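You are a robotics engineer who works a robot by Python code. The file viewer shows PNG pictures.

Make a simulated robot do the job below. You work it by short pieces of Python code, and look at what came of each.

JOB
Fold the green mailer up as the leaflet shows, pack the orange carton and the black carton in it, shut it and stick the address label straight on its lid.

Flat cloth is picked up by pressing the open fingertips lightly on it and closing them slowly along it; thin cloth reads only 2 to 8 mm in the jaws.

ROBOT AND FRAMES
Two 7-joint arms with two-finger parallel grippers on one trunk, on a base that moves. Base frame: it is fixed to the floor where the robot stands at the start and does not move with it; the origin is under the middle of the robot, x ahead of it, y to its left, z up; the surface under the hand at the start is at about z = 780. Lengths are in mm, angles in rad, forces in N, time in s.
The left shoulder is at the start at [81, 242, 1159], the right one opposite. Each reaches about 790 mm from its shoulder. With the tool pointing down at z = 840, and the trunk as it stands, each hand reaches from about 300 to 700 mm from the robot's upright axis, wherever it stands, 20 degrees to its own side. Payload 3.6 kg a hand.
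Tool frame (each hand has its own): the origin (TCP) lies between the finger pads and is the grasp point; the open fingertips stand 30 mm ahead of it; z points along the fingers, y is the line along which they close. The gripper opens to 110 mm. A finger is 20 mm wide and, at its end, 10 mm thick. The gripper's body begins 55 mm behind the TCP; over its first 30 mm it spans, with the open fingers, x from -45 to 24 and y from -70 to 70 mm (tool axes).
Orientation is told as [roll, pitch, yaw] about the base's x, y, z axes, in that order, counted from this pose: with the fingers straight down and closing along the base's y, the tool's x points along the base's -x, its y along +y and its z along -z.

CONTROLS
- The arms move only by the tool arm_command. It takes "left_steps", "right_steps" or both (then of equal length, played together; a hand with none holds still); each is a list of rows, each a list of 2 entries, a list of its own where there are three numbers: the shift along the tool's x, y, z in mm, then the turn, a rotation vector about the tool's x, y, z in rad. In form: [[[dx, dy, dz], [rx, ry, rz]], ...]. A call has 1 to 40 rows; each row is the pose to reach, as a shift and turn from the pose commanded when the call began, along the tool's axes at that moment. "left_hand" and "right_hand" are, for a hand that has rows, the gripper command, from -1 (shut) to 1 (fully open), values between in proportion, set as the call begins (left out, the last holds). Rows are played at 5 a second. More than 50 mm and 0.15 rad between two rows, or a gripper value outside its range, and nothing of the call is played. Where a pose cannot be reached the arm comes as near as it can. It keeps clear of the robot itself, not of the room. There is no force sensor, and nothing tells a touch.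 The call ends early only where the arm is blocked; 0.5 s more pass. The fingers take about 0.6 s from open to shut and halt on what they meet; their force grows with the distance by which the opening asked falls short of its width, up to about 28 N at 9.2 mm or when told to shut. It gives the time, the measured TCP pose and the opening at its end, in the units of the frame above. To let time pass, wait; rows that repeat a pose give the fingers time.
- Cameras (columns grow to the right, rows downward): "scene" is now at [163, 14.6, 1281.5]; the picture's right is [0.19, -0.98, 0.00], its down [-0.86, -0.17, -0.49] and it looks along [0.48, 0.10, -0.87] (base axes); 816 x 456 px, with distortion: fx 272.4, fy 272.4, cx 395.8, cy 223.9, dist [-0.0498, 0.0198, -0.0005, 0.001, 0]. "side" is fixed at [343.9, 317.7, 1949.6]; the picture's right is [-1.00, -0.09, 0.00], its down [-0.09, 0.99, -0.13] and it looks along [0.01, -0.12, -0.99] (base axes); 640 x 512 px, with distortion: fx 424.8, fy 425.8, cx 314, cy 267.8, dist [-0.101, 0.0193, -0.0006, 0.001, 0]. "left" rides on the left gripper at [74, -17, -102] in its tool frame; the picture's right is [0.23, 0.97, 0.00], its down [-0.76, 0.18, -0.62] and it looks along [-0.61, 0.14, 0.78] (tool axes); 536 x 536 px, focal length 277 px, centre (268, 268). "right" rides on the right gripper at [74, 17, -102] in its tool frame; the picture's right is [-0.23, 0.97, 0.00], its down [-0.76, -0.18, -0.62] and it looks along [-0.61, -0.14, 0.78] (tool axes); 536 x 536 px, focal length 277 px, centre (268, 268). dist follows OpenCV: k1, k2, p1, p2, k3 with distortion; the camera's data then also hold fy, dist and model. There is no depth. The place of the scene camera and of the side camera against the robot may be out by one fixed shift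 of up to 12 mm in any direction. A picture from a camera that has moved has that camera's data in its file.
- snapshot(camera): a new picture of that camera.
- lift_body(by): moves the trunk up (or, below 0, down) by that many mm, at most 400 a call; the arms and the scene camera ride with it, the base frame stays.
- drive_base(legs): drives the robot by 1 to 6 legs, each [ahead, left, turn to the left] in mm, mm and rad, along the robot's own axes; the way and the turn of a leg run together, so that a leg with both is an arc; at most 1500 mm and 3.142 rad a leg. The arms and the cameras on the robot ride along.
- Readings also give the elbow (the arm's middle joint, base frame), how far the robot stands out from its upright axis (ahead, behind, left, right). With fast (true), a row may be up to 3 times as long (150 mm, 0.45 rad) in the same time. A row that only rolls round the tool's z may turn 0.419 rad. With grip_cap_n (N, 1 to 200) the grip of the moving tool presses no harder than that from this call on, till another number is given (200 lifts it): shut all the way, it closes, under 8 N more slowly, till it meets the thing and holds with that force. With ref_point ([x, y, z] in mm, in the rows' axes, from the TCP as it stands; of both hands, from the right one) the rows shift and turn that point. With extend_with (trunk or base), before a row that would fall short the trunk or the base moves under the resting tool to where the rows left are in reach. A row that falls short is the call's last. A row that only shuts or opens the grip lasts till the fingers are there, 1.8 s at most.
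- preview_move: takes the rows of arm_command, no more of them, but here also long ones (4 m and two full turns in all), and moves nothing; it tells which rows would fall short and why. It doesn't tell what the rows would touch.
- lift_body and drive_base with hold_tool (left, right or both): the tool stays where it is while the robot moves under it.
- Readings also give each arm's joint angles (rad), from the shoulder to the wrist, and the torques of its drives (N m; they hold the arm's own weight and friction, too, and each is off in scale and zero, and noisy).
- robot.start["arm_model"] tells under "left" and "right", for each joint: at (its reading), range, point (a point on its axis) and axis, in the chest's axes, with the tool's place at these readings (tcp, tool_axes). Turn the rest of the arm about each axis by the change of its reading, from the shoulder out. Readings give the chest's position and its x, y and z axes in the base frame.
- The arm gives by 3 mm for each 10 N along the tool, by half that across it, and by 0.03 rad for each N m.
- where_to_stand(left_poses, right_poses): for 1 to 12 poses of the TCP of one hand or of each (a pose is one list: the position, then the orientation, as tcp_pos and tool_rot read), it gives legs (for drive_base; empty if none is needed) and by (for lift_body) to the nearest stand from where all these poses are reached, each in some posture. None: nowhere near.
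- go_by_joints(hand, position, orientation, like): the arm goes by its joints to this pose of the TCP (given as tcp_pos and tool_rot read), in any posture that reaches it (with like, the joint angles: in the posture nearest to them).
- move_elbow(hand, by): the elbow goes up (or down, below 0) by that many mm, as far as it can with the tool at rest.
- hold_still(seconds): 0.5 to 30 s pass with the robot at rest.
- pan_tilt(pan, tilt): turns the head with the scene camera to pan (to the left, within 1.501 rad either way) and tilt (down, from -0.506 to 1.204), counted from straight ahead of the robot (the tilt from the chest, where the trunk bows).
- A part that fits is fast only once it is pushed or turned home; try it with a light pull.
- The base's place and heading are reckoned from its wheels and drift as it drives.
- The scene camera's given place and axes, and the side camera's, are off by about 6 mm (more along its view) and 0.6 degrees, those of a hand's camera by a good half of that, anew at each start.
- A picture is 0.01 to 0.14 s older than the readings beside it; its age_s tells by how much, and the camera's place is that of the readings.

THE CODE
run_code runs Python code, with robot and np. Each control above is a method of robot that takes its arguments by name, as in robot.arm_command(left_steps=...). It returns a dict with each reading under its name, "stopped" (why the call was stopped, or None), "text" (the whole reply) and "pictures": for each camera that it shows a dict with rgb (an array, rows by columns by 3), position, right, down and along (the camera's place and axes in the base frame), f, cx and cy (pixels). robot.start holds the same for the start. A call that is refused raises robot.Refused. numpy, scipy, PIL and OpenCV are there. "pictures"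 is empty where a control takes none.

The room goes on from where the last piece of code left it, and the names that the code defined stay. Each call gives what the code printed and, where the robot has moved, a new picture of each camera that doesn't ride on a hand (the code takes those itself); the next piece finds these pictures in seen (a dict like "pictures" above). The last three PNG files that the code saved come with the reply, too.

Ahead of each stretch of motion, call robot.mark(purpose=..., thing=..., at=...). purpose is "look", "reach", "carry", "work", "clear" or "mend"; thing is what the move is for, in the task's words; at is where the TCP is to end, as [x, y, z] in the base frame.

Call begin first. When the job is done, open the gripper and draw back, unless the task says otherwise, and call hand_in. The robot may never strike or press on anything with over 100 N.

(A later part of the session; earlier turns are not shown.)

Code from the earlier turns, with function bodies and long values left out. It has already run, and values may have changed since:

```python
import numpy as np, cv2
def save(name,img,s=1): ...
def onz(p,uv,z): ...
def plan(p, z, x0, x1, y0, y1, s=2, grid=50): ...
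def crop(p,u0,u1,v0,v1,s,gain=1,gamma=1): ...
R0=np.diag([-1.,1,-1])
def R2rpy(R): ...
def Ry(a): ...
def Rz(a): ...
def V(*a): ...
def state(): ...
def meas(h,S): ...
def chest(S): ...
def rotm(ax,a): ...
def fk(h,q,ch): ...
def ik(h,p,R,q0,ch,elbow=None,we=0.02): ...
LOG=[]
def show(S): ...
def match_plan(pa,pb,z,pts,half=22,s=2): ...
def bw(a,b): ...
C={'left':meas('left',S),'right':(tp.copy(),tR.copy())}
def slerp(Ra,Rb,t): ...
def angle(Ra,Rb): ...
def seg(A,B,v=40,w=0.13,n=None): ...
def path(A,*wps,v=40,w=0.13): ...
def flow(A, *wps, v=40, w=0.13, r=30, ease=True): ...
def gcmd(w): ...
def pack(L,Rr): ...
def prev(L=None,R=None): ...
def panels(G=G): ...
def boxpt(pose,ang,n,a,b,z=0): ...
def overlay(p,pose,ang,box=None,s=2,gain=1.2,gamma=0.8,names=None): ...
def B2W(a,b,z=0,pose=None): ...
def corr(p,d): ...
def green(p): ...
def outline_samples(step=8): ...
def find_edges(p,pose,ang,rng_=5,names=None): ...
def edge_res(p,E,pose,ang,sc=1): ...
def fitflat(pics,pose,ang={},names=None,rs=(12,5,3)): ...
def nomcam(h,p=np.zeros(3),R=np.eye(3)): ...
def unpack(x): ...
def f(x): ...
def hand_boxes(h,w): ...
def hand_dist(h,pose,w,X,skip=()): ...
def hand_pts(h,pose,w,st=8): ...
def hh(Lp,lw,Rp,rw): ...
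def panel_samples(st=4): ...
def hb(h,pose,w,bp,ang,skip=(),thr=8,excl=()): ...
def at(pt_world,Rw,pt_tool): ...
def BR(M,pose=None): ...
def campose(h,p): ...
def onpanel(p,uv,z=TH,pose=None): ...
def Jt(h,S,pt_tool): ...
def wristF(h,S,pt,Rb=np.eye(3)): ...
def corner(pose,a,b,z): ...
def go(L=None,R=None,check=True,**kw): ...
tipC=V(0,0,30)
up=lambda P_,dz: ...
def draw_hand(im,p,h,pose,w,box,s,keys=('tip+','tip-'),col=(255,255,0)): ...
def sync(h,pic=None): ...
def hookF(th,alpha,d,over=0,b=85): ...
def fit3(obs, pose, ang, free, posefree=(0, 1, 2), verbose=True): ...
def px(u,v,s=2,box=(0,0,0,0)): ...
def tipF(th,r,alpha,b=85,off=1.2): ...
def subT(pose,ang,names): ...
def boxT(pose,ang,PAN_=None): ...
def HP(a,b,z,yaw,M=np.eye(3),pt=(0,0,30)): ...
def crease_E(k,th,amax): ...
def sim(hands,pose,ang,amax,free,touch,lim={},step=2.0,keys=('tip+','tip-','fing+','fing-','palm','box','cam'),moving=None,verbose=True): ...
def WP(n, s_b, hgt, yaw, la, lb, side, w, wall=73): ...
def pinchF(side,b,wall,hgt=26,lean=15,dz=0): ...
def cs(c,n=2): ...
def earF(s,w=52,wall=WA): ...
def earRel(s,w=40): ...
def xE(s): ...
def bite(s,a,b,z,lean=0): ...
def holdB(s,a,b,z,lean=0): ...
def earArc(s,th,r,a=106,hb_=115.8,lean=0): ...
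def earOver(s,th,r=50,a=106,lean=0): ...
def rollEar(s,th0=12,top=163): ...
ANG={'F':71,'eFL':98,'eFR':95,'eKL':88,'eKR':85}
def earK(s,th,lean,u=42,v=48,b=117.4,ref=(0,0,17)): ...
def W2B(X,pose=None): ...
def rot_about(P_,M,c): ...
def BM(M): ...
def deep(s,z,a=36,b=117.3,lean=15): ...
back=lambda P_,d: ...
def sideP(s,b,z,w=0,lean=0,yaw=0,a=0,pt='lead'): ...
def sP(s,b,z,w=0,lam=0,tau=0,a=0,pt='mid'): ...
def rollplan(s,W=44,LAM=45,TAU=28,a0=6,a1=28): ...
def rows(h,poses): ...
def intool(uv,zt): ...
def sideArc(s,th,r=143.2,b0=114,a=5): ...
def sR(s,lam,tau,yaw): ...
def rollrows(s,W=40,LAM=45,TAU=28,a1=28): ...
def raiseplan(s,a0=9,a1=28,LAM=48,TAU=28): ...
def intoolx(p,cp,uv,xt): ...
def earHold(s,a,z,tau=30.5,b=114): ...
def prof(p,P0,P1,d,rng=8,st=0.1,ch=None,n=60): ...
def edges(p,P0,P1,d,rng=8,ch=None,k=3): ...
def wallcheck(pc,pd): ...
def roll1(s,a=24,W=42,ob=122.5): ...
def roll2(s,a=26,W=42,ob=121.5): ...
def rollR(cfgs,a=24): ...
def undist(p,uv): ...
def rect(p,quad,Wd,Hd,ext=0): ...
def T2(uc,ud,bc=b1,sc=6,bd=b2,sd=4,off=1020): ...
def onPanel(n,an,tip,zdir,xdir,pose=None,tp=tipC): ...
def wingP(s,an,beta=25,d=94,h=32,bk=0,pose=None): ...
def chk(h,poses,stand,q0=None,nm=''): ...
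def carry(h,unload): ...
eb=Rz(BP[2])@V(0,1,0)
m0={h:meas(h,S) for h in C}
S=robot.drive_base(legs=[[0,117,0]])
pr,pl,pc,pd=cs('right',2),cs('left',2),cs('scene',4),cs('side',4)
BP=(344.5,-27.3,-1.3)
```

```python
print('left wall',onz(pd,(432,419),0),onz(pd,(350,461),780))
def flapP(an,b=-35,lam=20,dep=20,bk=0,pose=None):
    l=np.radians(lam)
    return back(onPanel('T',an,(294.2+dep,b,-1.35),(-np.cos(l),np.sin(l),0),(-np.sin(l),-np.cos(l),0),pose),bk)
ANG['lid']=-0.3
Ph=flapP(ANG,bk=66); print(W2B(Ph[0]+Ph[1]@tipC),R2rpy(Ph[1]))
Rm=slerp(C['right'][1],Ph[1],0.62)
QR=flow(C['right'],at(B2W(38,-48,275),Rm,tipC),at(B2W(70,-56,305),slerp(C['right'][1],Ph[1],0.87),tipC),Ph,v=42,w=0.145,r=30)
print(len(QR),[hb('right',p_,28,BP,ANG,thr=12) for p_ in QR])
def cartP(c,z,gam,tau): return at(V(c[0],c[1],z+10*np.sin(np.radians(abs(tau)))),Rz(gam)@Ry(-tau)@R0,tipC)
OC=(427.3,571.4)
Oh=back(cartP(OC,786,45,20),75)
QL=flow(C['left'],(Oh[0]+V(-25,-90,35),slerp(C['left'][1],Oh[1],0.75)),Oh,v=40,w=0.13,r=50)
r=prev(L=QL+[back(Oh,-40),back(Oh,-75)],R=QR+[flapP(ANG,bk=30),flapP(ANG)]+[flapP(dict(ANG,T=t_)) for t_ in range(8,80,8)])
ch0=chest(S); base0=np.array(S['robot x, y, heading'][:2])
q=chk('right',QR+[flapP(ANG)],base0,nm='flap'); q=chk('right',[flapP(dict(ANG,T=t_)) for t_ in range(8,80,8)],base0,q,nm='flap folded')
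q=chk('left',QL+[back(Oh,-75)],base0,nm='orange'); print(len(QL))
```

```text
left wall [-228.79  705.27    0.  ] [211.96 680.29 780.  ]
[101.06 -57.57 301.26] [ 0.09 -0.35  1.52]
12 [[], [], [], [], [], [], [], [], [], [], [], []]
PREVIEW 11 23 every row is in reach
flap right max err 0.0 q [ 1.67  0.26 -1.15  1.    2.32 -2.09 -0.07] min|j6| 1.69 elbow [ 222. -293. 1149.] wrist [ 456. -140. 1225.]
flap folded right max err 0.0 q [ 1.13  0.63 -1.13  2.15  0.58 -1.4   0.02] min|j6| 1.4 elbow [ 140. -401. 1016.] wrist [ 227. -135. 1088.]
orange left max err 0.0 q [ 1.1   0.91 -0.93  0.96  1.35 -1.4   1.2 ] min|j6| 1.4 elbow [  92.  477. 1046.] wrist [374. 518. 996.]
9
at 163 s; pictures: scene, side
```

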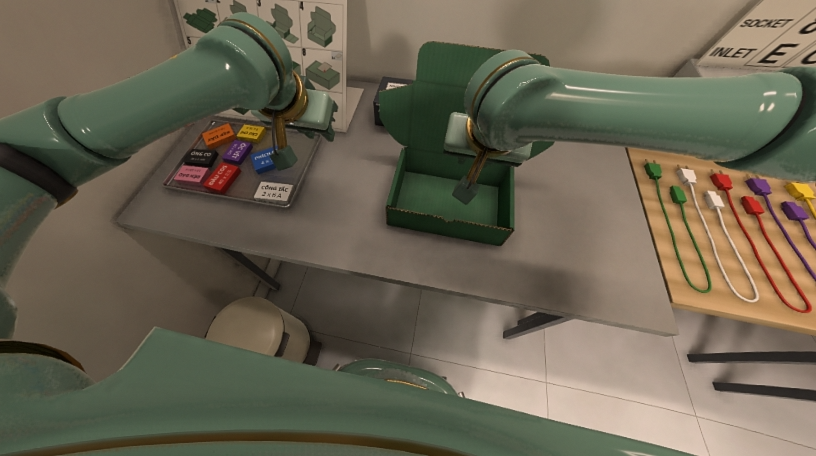

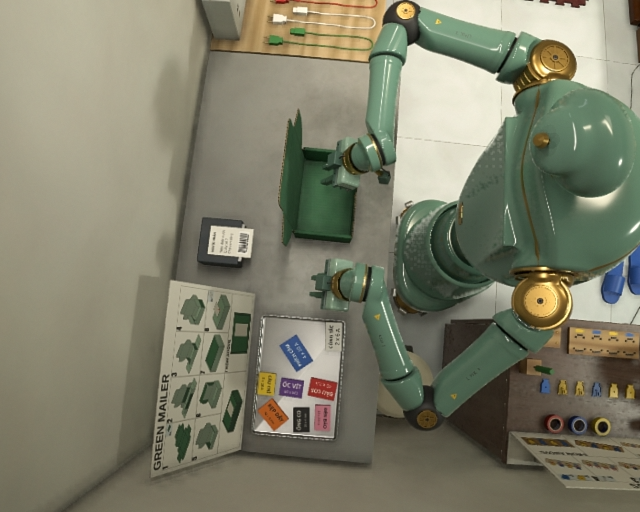

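```python
robot.mark(purpose='reach',thing='green mailer: tuck flap',at=Ph[0].round().tolist())
go(R=QR)
pr,pc,pd=cs('right',2),cs('scene',2),cs('side',2)
save('b.png',overlay(pr,BP,ANG,(100,536,0,400),2.6,1.2,0.85,names=['T','lid','K','WR']))
save('a.png',overlay(pc,BP,ANG,(350,590,0,270),4,names=['T','lid','K','WR','WL']))
```

```text
right cmd [ 446.45  -97.47 1109.34] err [-2.05  0.57 -1.54] rot err [-0.09  0.18 -0.13] w 27.9 q [ 1.82  0.28 -1.21  0.93  2.5  -2.19 -0.04] tq [18.11 -0.12  5.45  0.75  0.23  0.28  0.07]
at 166 s; pictures: scene, side, b.png, a.png
```

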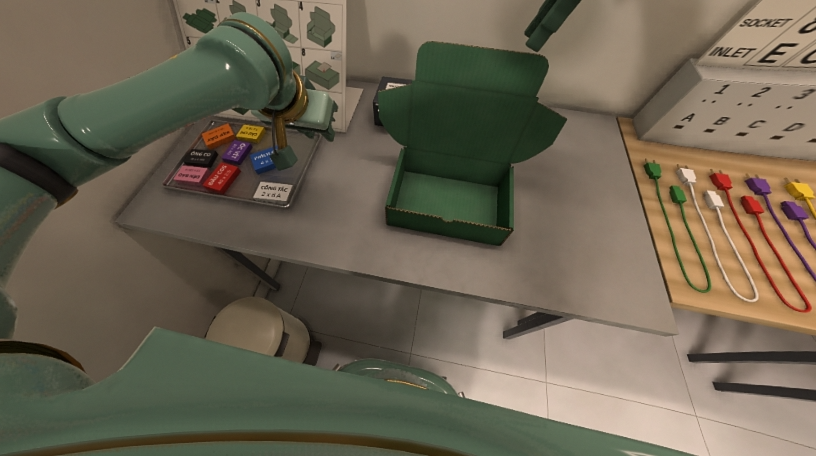

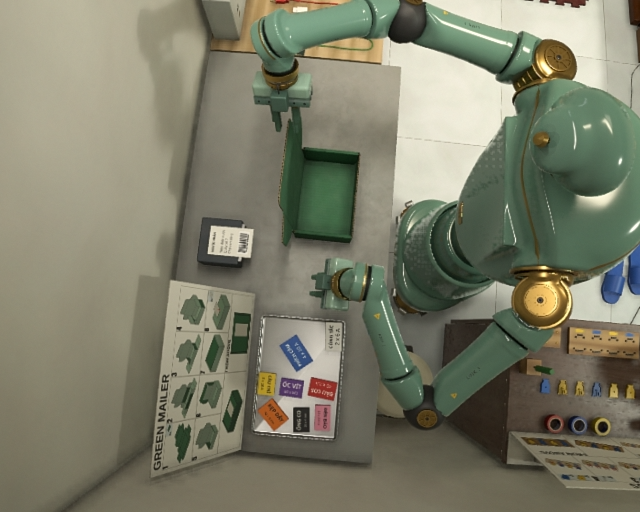

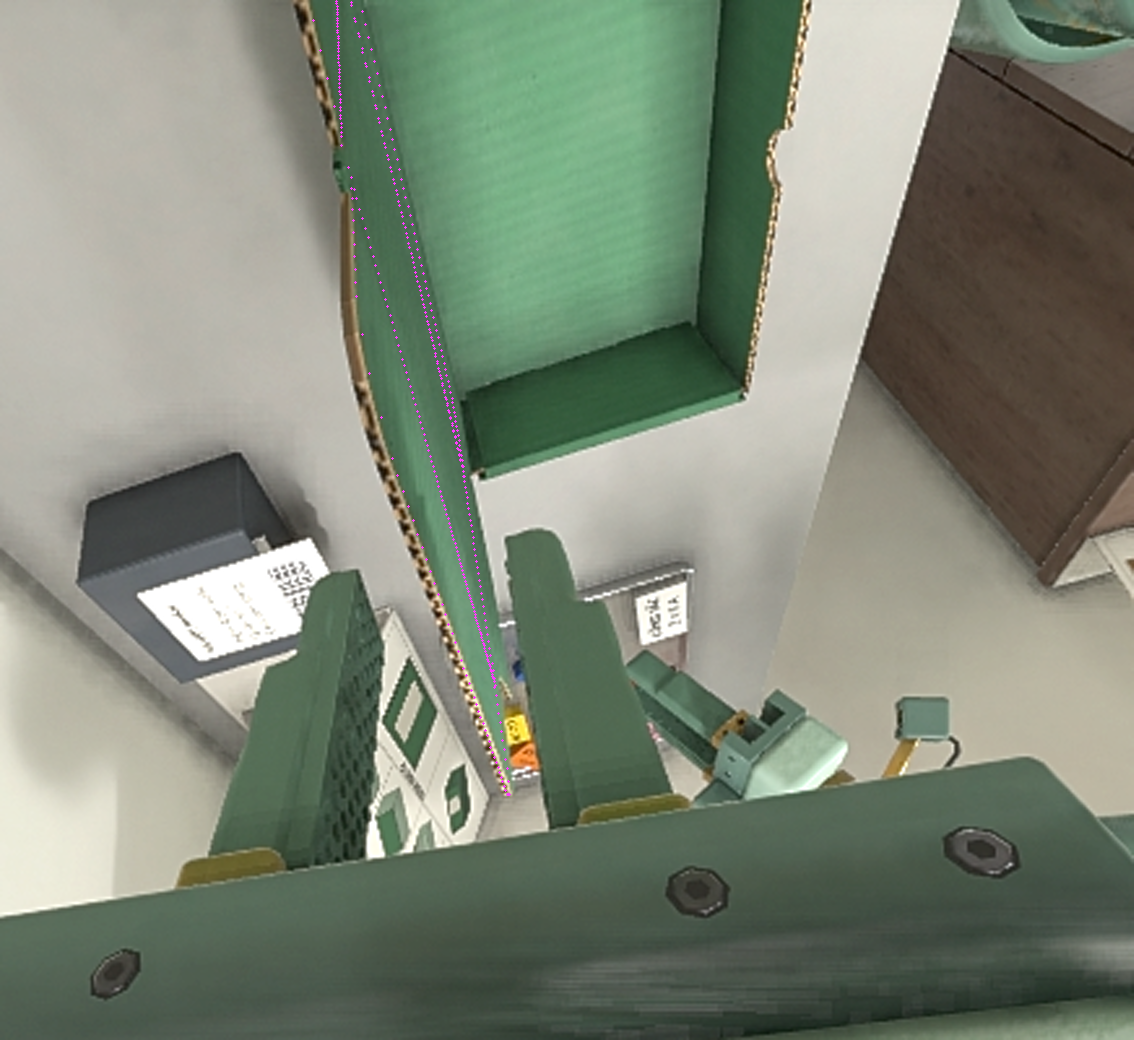

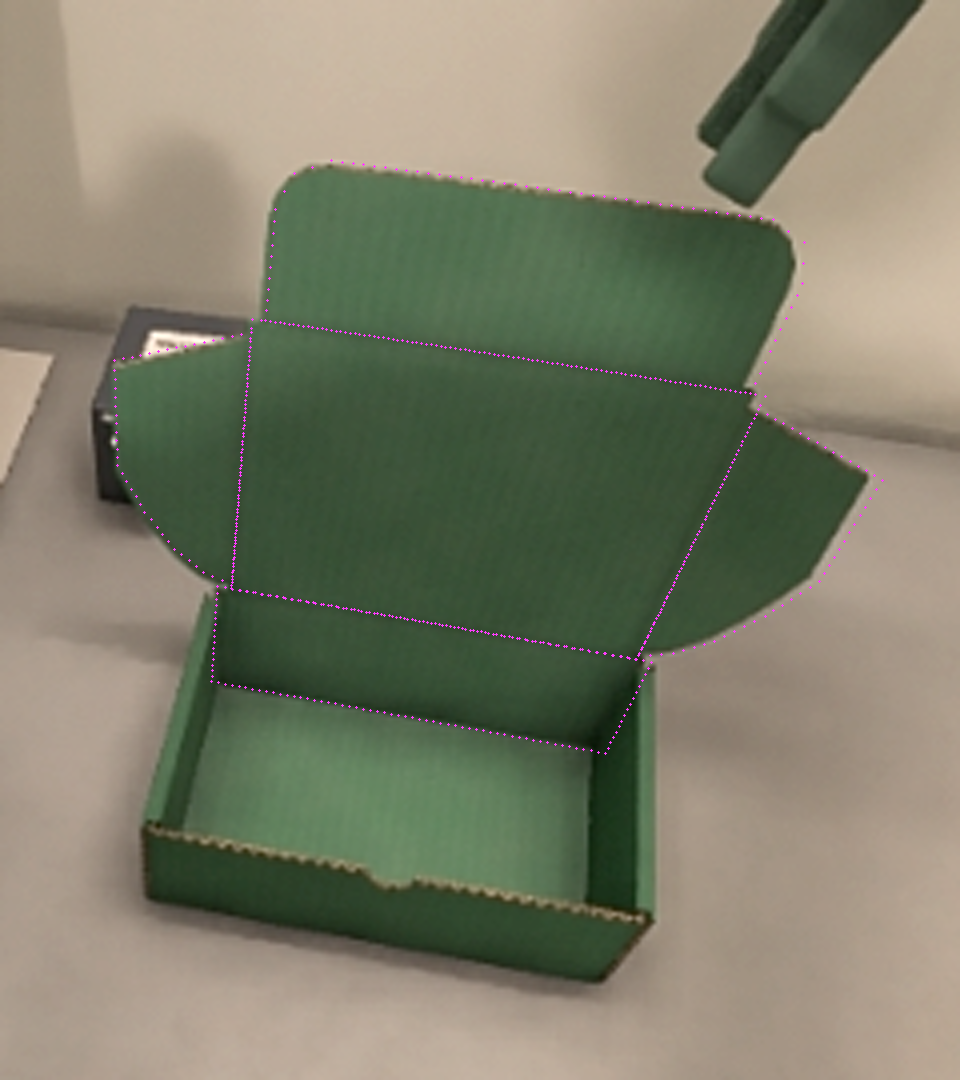

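```python
BP=(345.3,-26.5,-0.9); C['right']=(C['right'][0]+V(-1.3,0.3,-0.8),C['right'][1])
Q=[flapP(ANG,bk=b_) for b_ in (38,10,0)]
robot.mark(purpose='reach',thing='green mailer: tuck flap',at=Q[-1][0].round().tolist())
go(R=Q)
go(R=Q[-1:],rw=0)
Q=[flapP(dict(ANG,T=t_)) for t_ in np.linspace(0,78,11)[1:]]
robot.mark(purpose='work',thing='green mailer: tuck flap',at=Q[-1][0].round().tolist())
go(R=Q)
pr,pc,pd=cs('right',2),cs('scene',2),cs('side',2)
an=dict(ANG,T=78)
save('b.png',overlay(pr,BP,an,None,2,1.2,0.85,names=['T','lid','K','WR','F','base']))
save('a.png',np.hstack([overlay(pc,BP,an,(350,590,20,270),4,names=['T','lid','K','WR','WL','F']),overlay(pd,BP,an,(260,400,70,320),4,names=['T','lid','K','WR','WL','F','base'])]))
```

```text
right cmd [ 442.69  -73.3  1047.56] err [-1.29 -1.2  -0.56] rot err [-0.09  0.18 -0.25] w 27.9 q [ 1.69  0.27 -1.2   1.    2.34 -2.06 -0.09] tq [18.05 -0.31  5.78  1.01  0.31  0.3   0.07]
right cmd [ 442.69  -73.3  1047.56] err [-1.79 -1.5  -0.56] rot err [-0.08  0.28 -0.21] w 2.7 q [ 1.69  0.28 -1.2   1.    2.35 -2.06 -0.09] tq [18.63 -0.67  6.21  0.9   0.31  0.2   0.04]
right cmd [ 392.41  -72.51 1013.64] err [-0.41 -1.79 -0.64] rot err [-0.21  0.05 -0.22] w 2.7 q [ 1.13  0.66 -1.22  2.16  0.38 -1.33  0.09] tq [11.86  0.72  6.12  2.15 -0.77  0.03  0.01]
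at 171 s; pictures: scene, side, b.png, a.png
```

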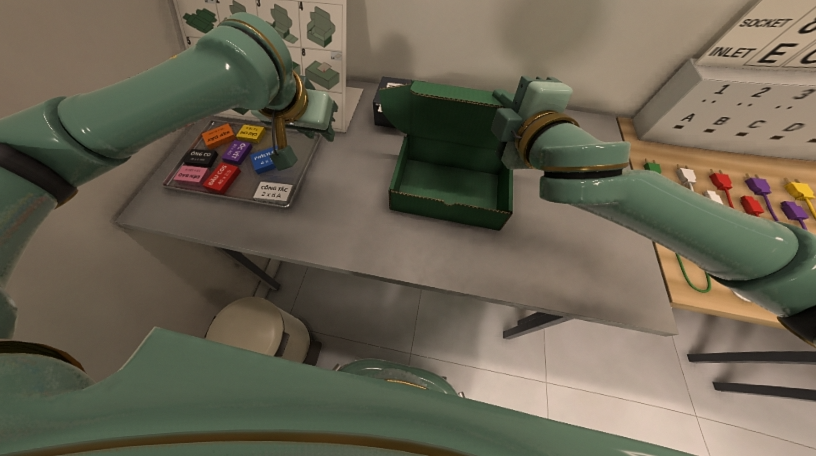

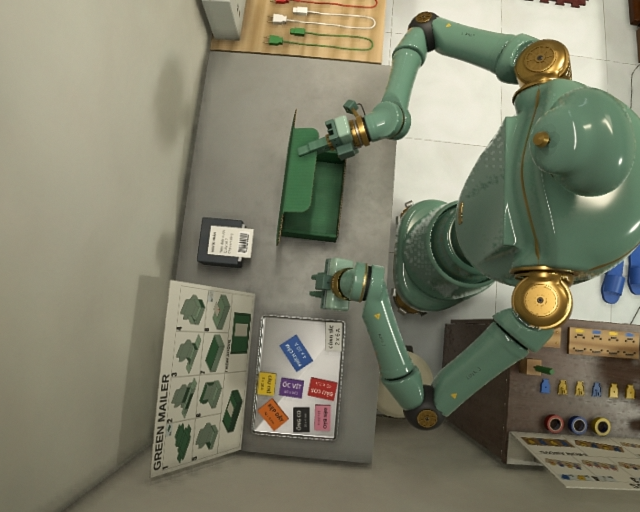

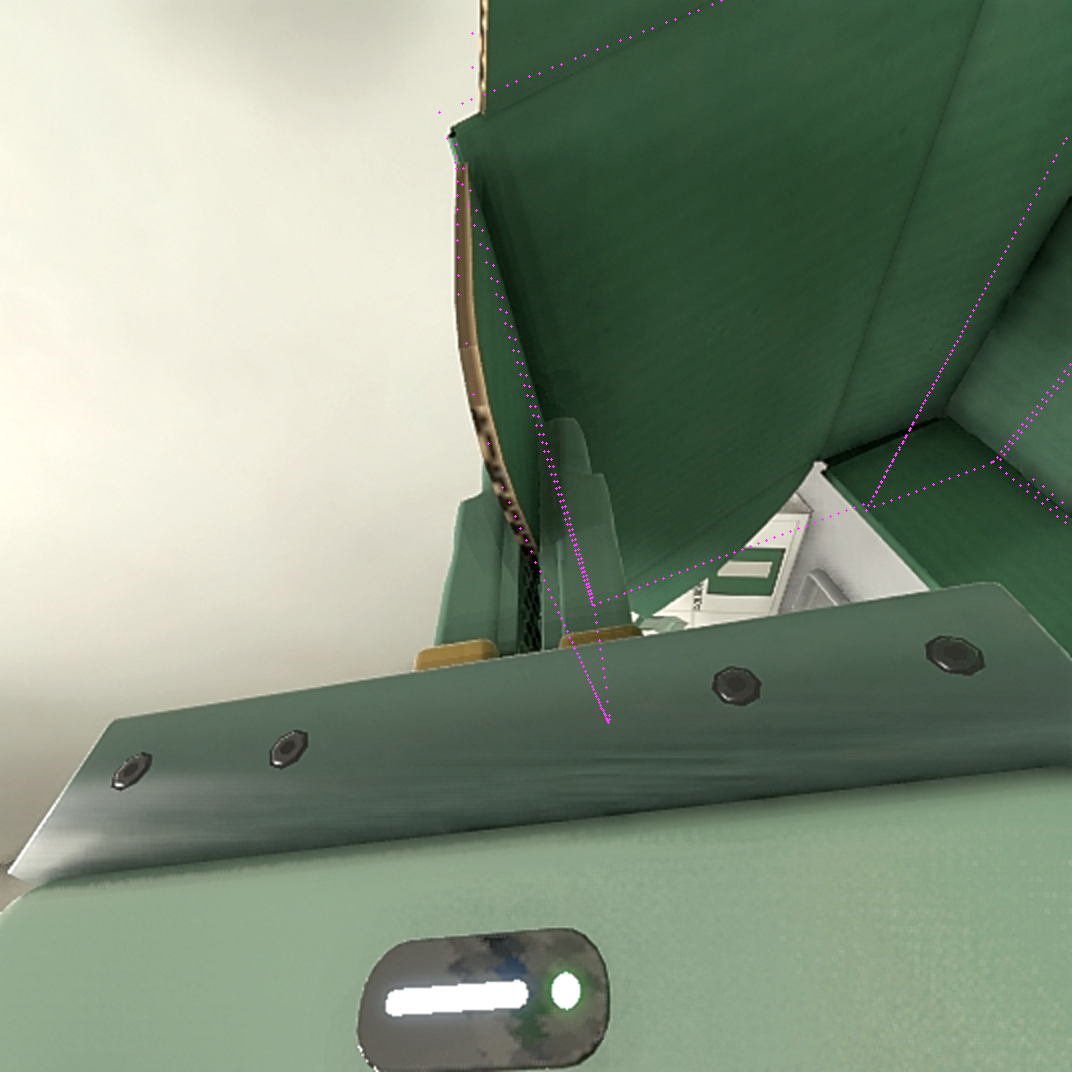

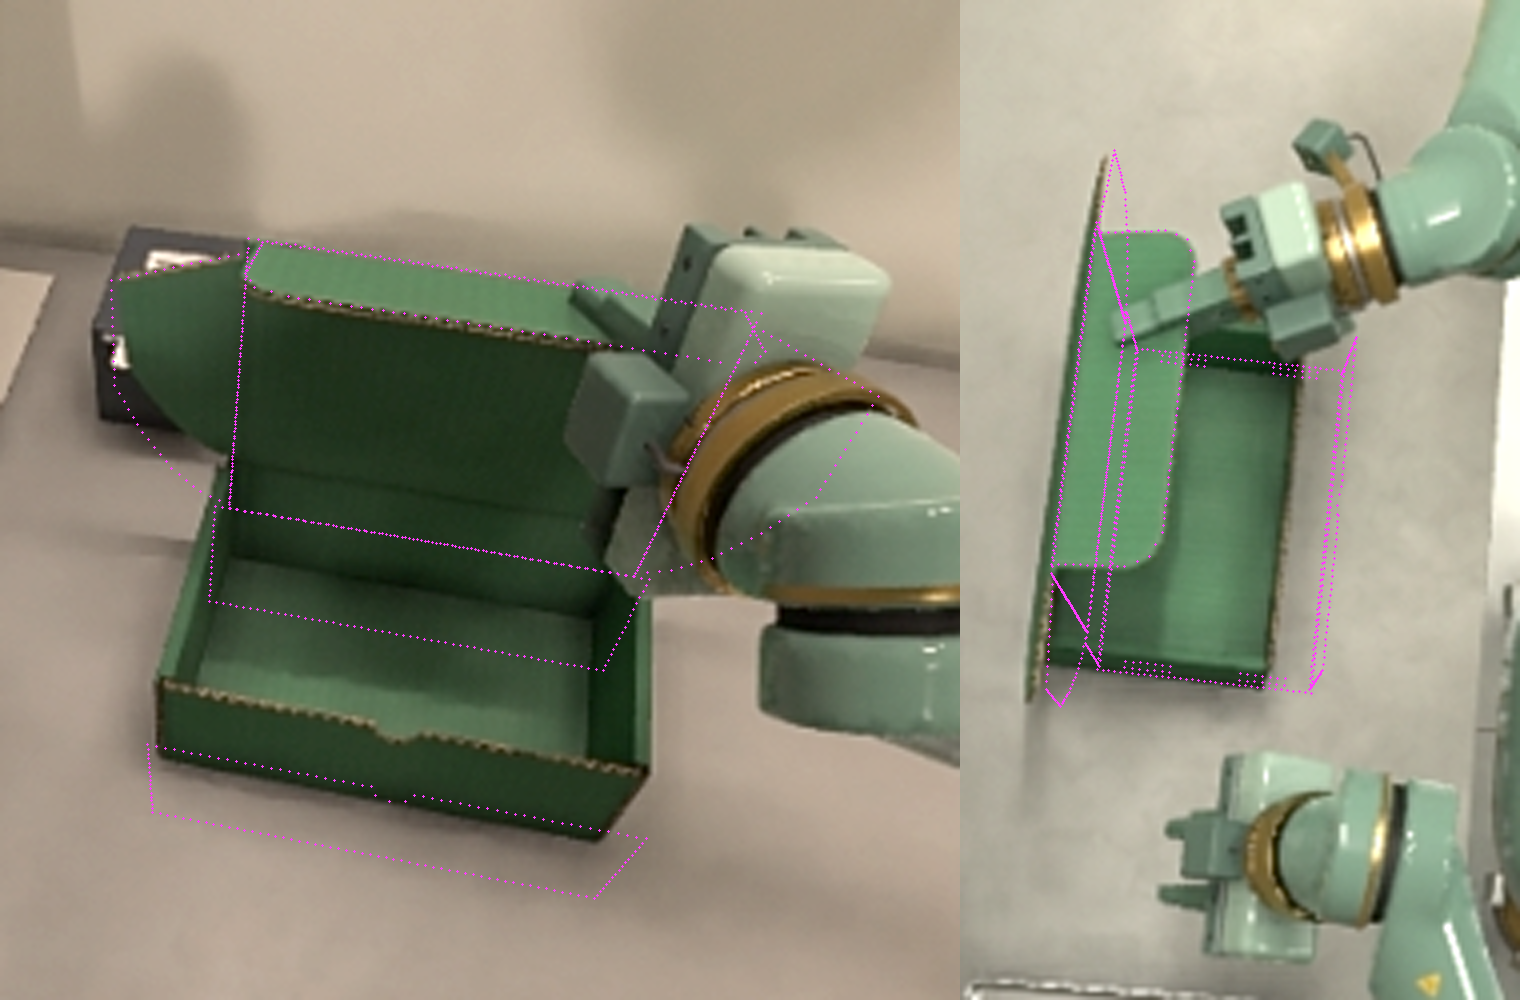

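```python
BP=(380,-26,-0.9); ANG.update(T=30,lid=1)
Pw=wingP(-1,ANG,35,94,34,75); print(W2B(Pw[0]+Pw[1]@tipC),R2rpy(Pw[1]))
R_0=C['right']; mid=slerp(R_0[1],Pw[1],0.55)
QR=flow(R_0,back(R_0,25),at(B2W(15,-150,265),mid,tipC),Pw,v=40,w=0.14,r=30)
print(len(QR),[hb('right',p_,30,BP,ANG,thr=10) for p_ in QR])
q=chk('right',QR+[wingP(-1,ANG,35,94,34,0)],base0,nm='wing')
q=chk('left',seg(C['left'],wingP(1,ANG,35,94,34,75))+[wingP(1,ANG,35,94,34,0)],base0,nm='wing')
robot.mark(purpose='clear',thing='green mailer: tuck flap',at=QR[-1][0].round().tolist())
go(R=QR,rw=30)
pr,pc,pd=cs('right',2),cs('scene',4),cs('side',4)
save('b.png',overlay(pr,BP,ANG,None,2,1.2,0.85,names=['T','lid','K','WR','F','base','OR']))
save('a.png',np.hstack([overlay(pc,BP,ANG,(350,590,20,270),4,names=['T','lid','K','WR','WL','F']),overlay(pd,BP,ANG,(250,390,70,320),4,names=['T','lid','K','WR','WL','F','base'])]))
```

```text
[  91.09 -185.02  227.72] [ 0.08 -0.61  1.51]
11 [[], [], [], [], [], [], [], [], [], [], []]
wing right max err 0.0 q [ 1.51  0.51 -1.16  0.91  2.39 -1.82 -0.61] min|j6| 1.28 elbow [ 195. -367. 1105.] wrist [ 475. -296. 1126.]
wing left max err 0.0 q [ 1.4   0.29 -0.78  0.85  2.12 -2.01 -0.46] min|j6| 1.69 elbow [ 208.  314. 1075.] wrist [ 483.  241. 1126.]
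right cmd [ 469.49 -229.66 1032.25] err [-0.89 -1.14 -0.95] rot err [-0.21 -0.26 -0.13] w 30.4 q [ 1.64  0.56 -1.19  0.85  2.54 -1.99 -0.56] tq [18.47  0.04  5.75  1.26  0.55  0.32  0.05]
at 175 s; pictures: scene, side, b.png, a.png
```

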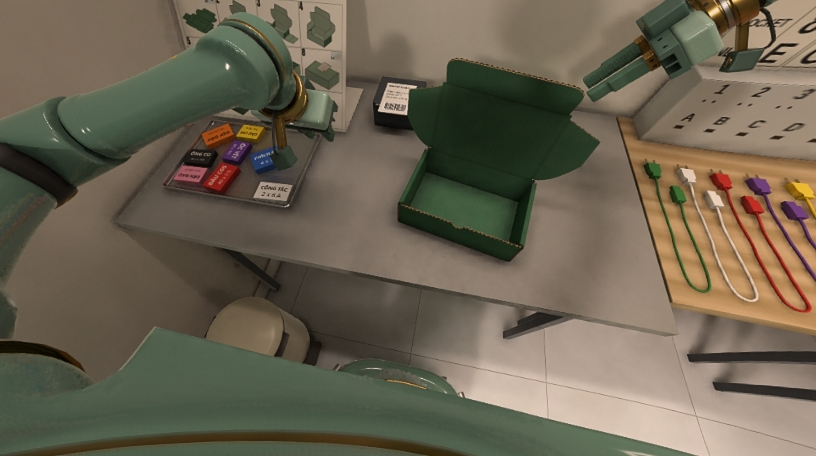

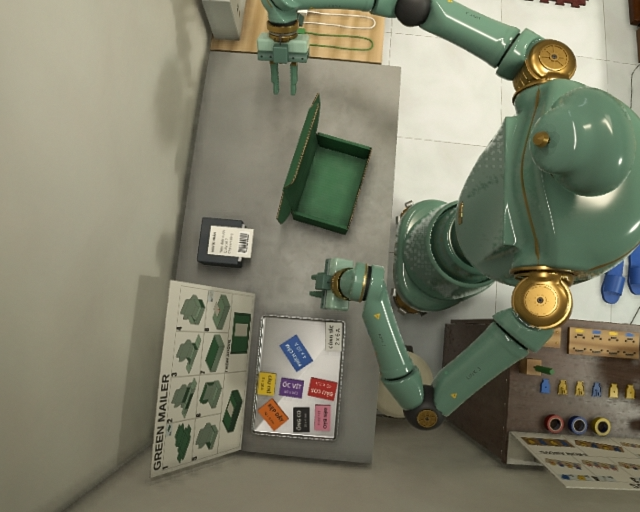

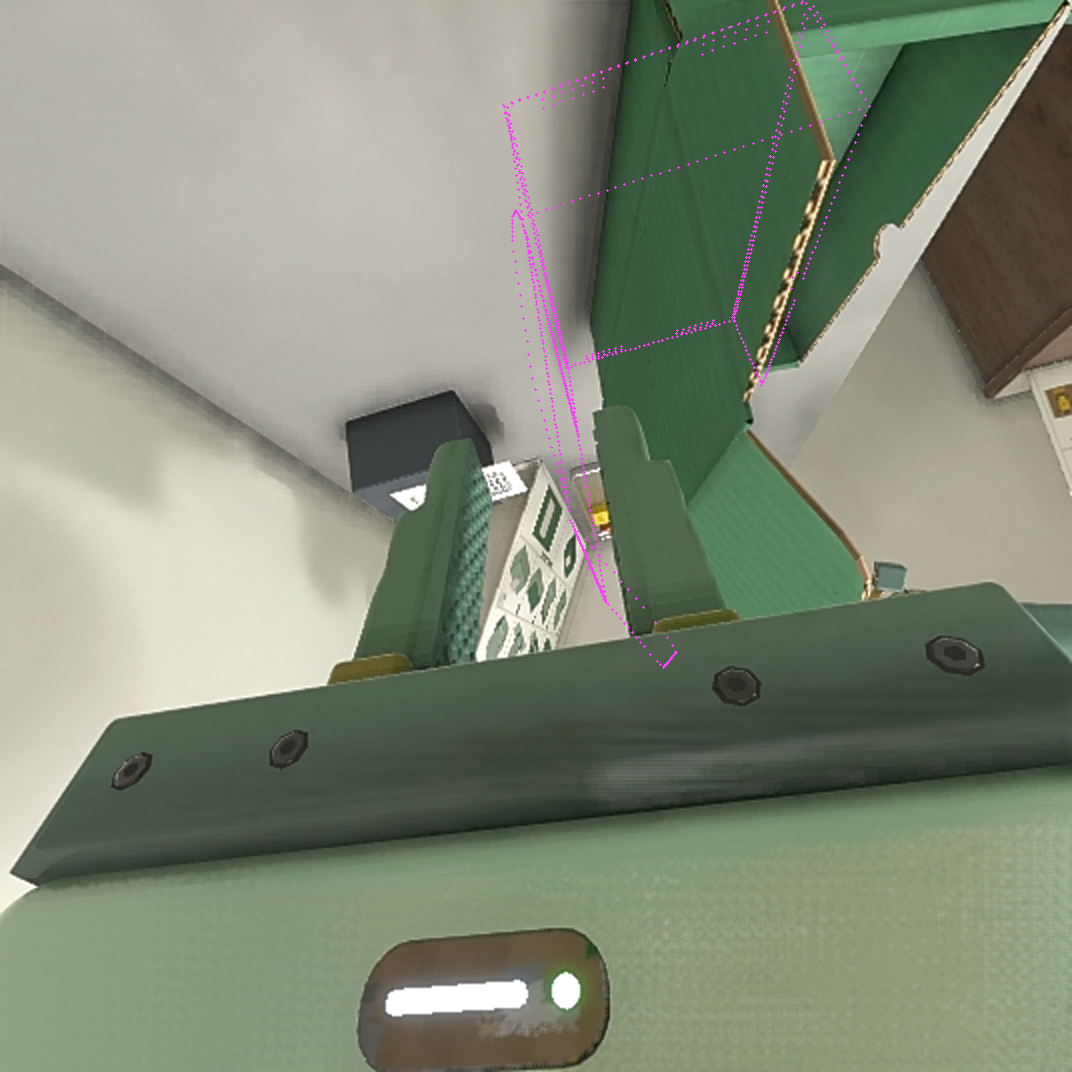

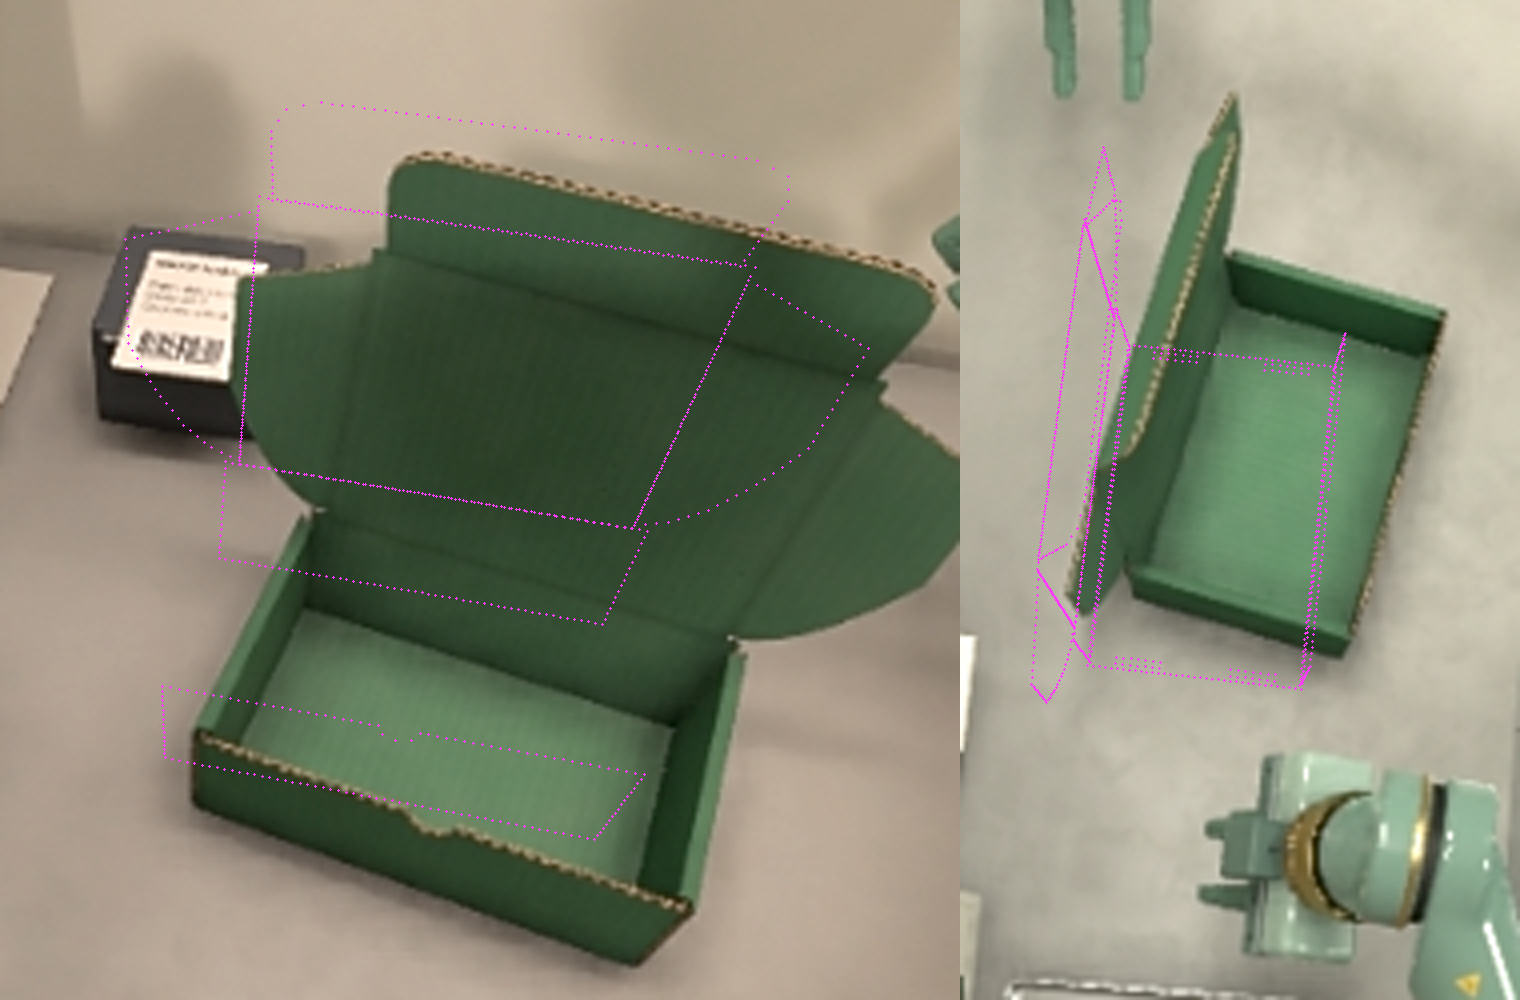

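```python
b1=(350,590,20,270); b2=(250,390,70,320)
obs=[(pc,px(197,733,4,b1),'F',(-145.5,116,-1.35)),(pc,px(690,908,4,b1),'F',(-145.5,-116,-1.35)),(pc,px(637,966,4,b1),'base',(-76.3,-119,-2)),(pc,px(195,803,4,b1),'base',(-76.3,119,-2)),
(pc,px(303,604,4,b1),'base',(73.85,110.45,0)),(pc,px(672,724,4,b1),'base',(73.85,-110.45,0)),(pc,px(240,279,4,b1),'WL',(266.2,170,-1.35)),(pc,px(373,250,4,b1),'lid',(294.2,108,-1.35)),(pc,px(886,384,4,b1),'lid',(294.2,-108,-1.35)),
(pc,px(422,155,4,b1),'T',(359.2,82,-1.35)),(pc,px(915,274,4,b1),'T',(359.2,-82,-1.35)),(pc,px(325,511,4,b1),'lid',(148,108,-1.35)),(pc,px(730,638,4,b1),'lid',(148,-108,-1.35)),
(pd,px(486,314,4,b2),'OR',(-76.2,-190.5,-2.7)),(pd,px(272,252,4,b2),'OR',(76.2,-190.5,-2.7)),(pd,px(380,657,4,b2),'base',(-76.3,119.5,-2)),(pd,px(274,93,4,b2),'WR',(266.2,-170,-1.35)),(pd,px(108,598,4,b2),'WL',(266.2,170,-1.35)),
(pr,px(828,160,2),'WR',(266.2,-170,-1.35)),(pr,px(748,402,2),'WR',(288.2,-108,-1.35))]
po,an=fit3(obs,(330,-60,-13),ANG,['F','K','lid','T'])
BP=po; ANG.update(an)
save('b.png',overlay(pr,BP,ANG,(236,536,0,330),3,1.2,0.85,names=['T','lid','K','WR','F','OR']))
save('a.png',np.hstack([overlay(pc,BP,ANG,(370,610,40,280),4,names=['T','lid','K','WR','WL','F']),overlay(pd,BP,ANG,(250,390,70,310),4,names=['T','lid','K','WR','WL','F','base'])]))
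```

```text
[333.81 -60.83 -11.14] {'F': 88.2, 'eFL': 90.0, 'eFR': 90.0, 'eKL': 90.0, 'eKR': 90.0, 'K': 85.8, 'lid': -0.3, 'OR': 90.0, 'SR': 87.0, 'IR': 93.0, 'OL': 90.0, 'SL': 87.0, 'IL': 93.0, 'T': 30.5, 'WL': 0.0, 'WR': 0.0} res [ 0.4  0.4 -0.4 -0.3 -0.2  0.2 -0.8  0.6 -0.2  0.4  0.7  0.7 -2.  -1.4 -0.5 -0.9  1.2 -0.3  4.3  0.8 -3.2 -0.7 -0.4  0.1 -0.6 -0.5 -0.7 -1.2 -0.9 -0.9 -0.3
  1.1 -0.4 -1.4 -0.1 -0.2  0.2 -0.4  0.3  1.1]
at 175 s; pictures: b.png, a.png
```

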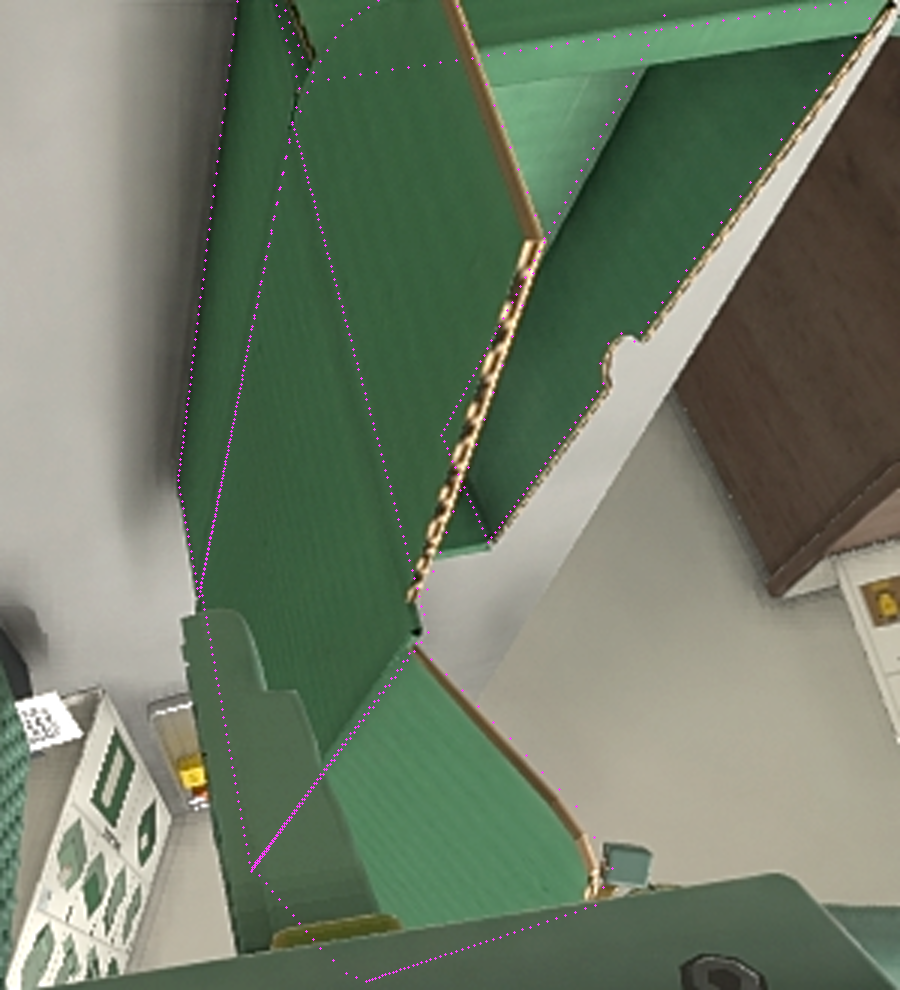

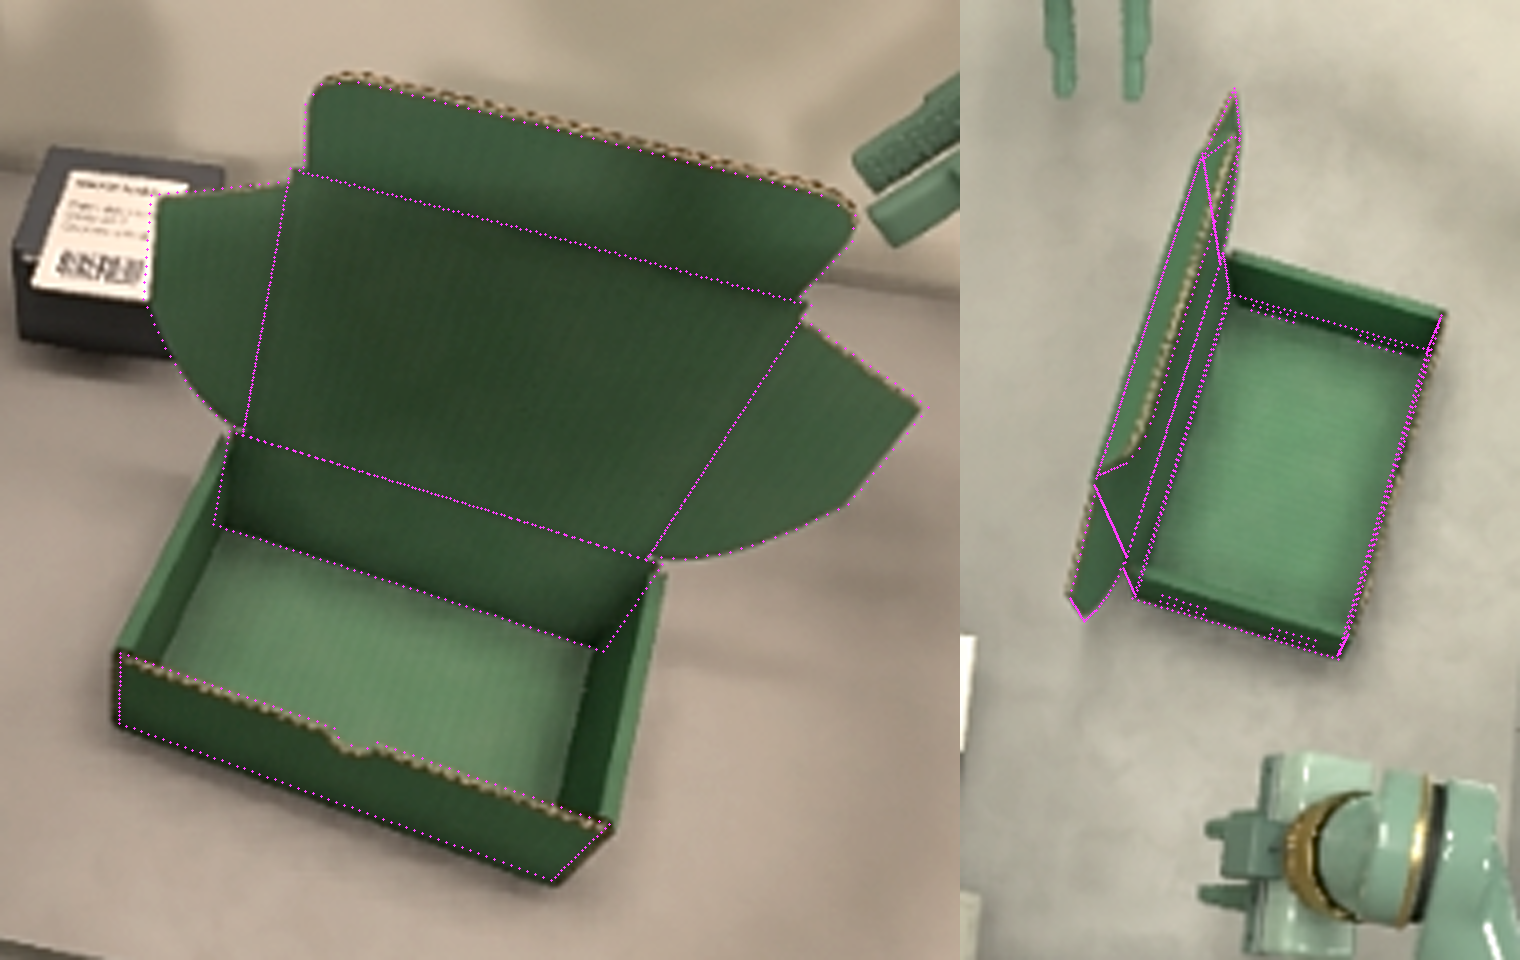

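```python
ANG['T']=28
Oh=back(cartP(OC,786,45,20),70)
QL=flow(C['left'],(Oh[0]+V(-25,-90,35),slerp(C['left'][1],Oh[1],0.75)),Oh,v=42,w=0.13,r=50)
robot.mark(purpose='reach',thing='orange carton',at=back(Oh,-70)[0].round().tolist())
go(L=QL,lw=84)
pl,pc,pd=cs('left',3),cs('scene',3),cs('side',3)
save('b.png',crop(pl,0,536,0,400,2.6,1.1,0.9))
save('a.png',np.hstack([crop(pc,150,330,100,220,5,1.3,0.8),crop(pd,235,385,300,420,5,1.1,0.9)]))
```

```text
left cmd [403.12 547.22 883.39] err [-3.12  0.38  1.71] rot err [-0.   -0.08 -0.04] w 84.7 q [ 1.1   1.05 -0.89  1.26  1.46 -1.63  1.4 ] tq [14.44  6.59  4.76  2.68 -0.23  0.    0.05]
at 177 s; pictures: scene, side, b.png, a.png
```

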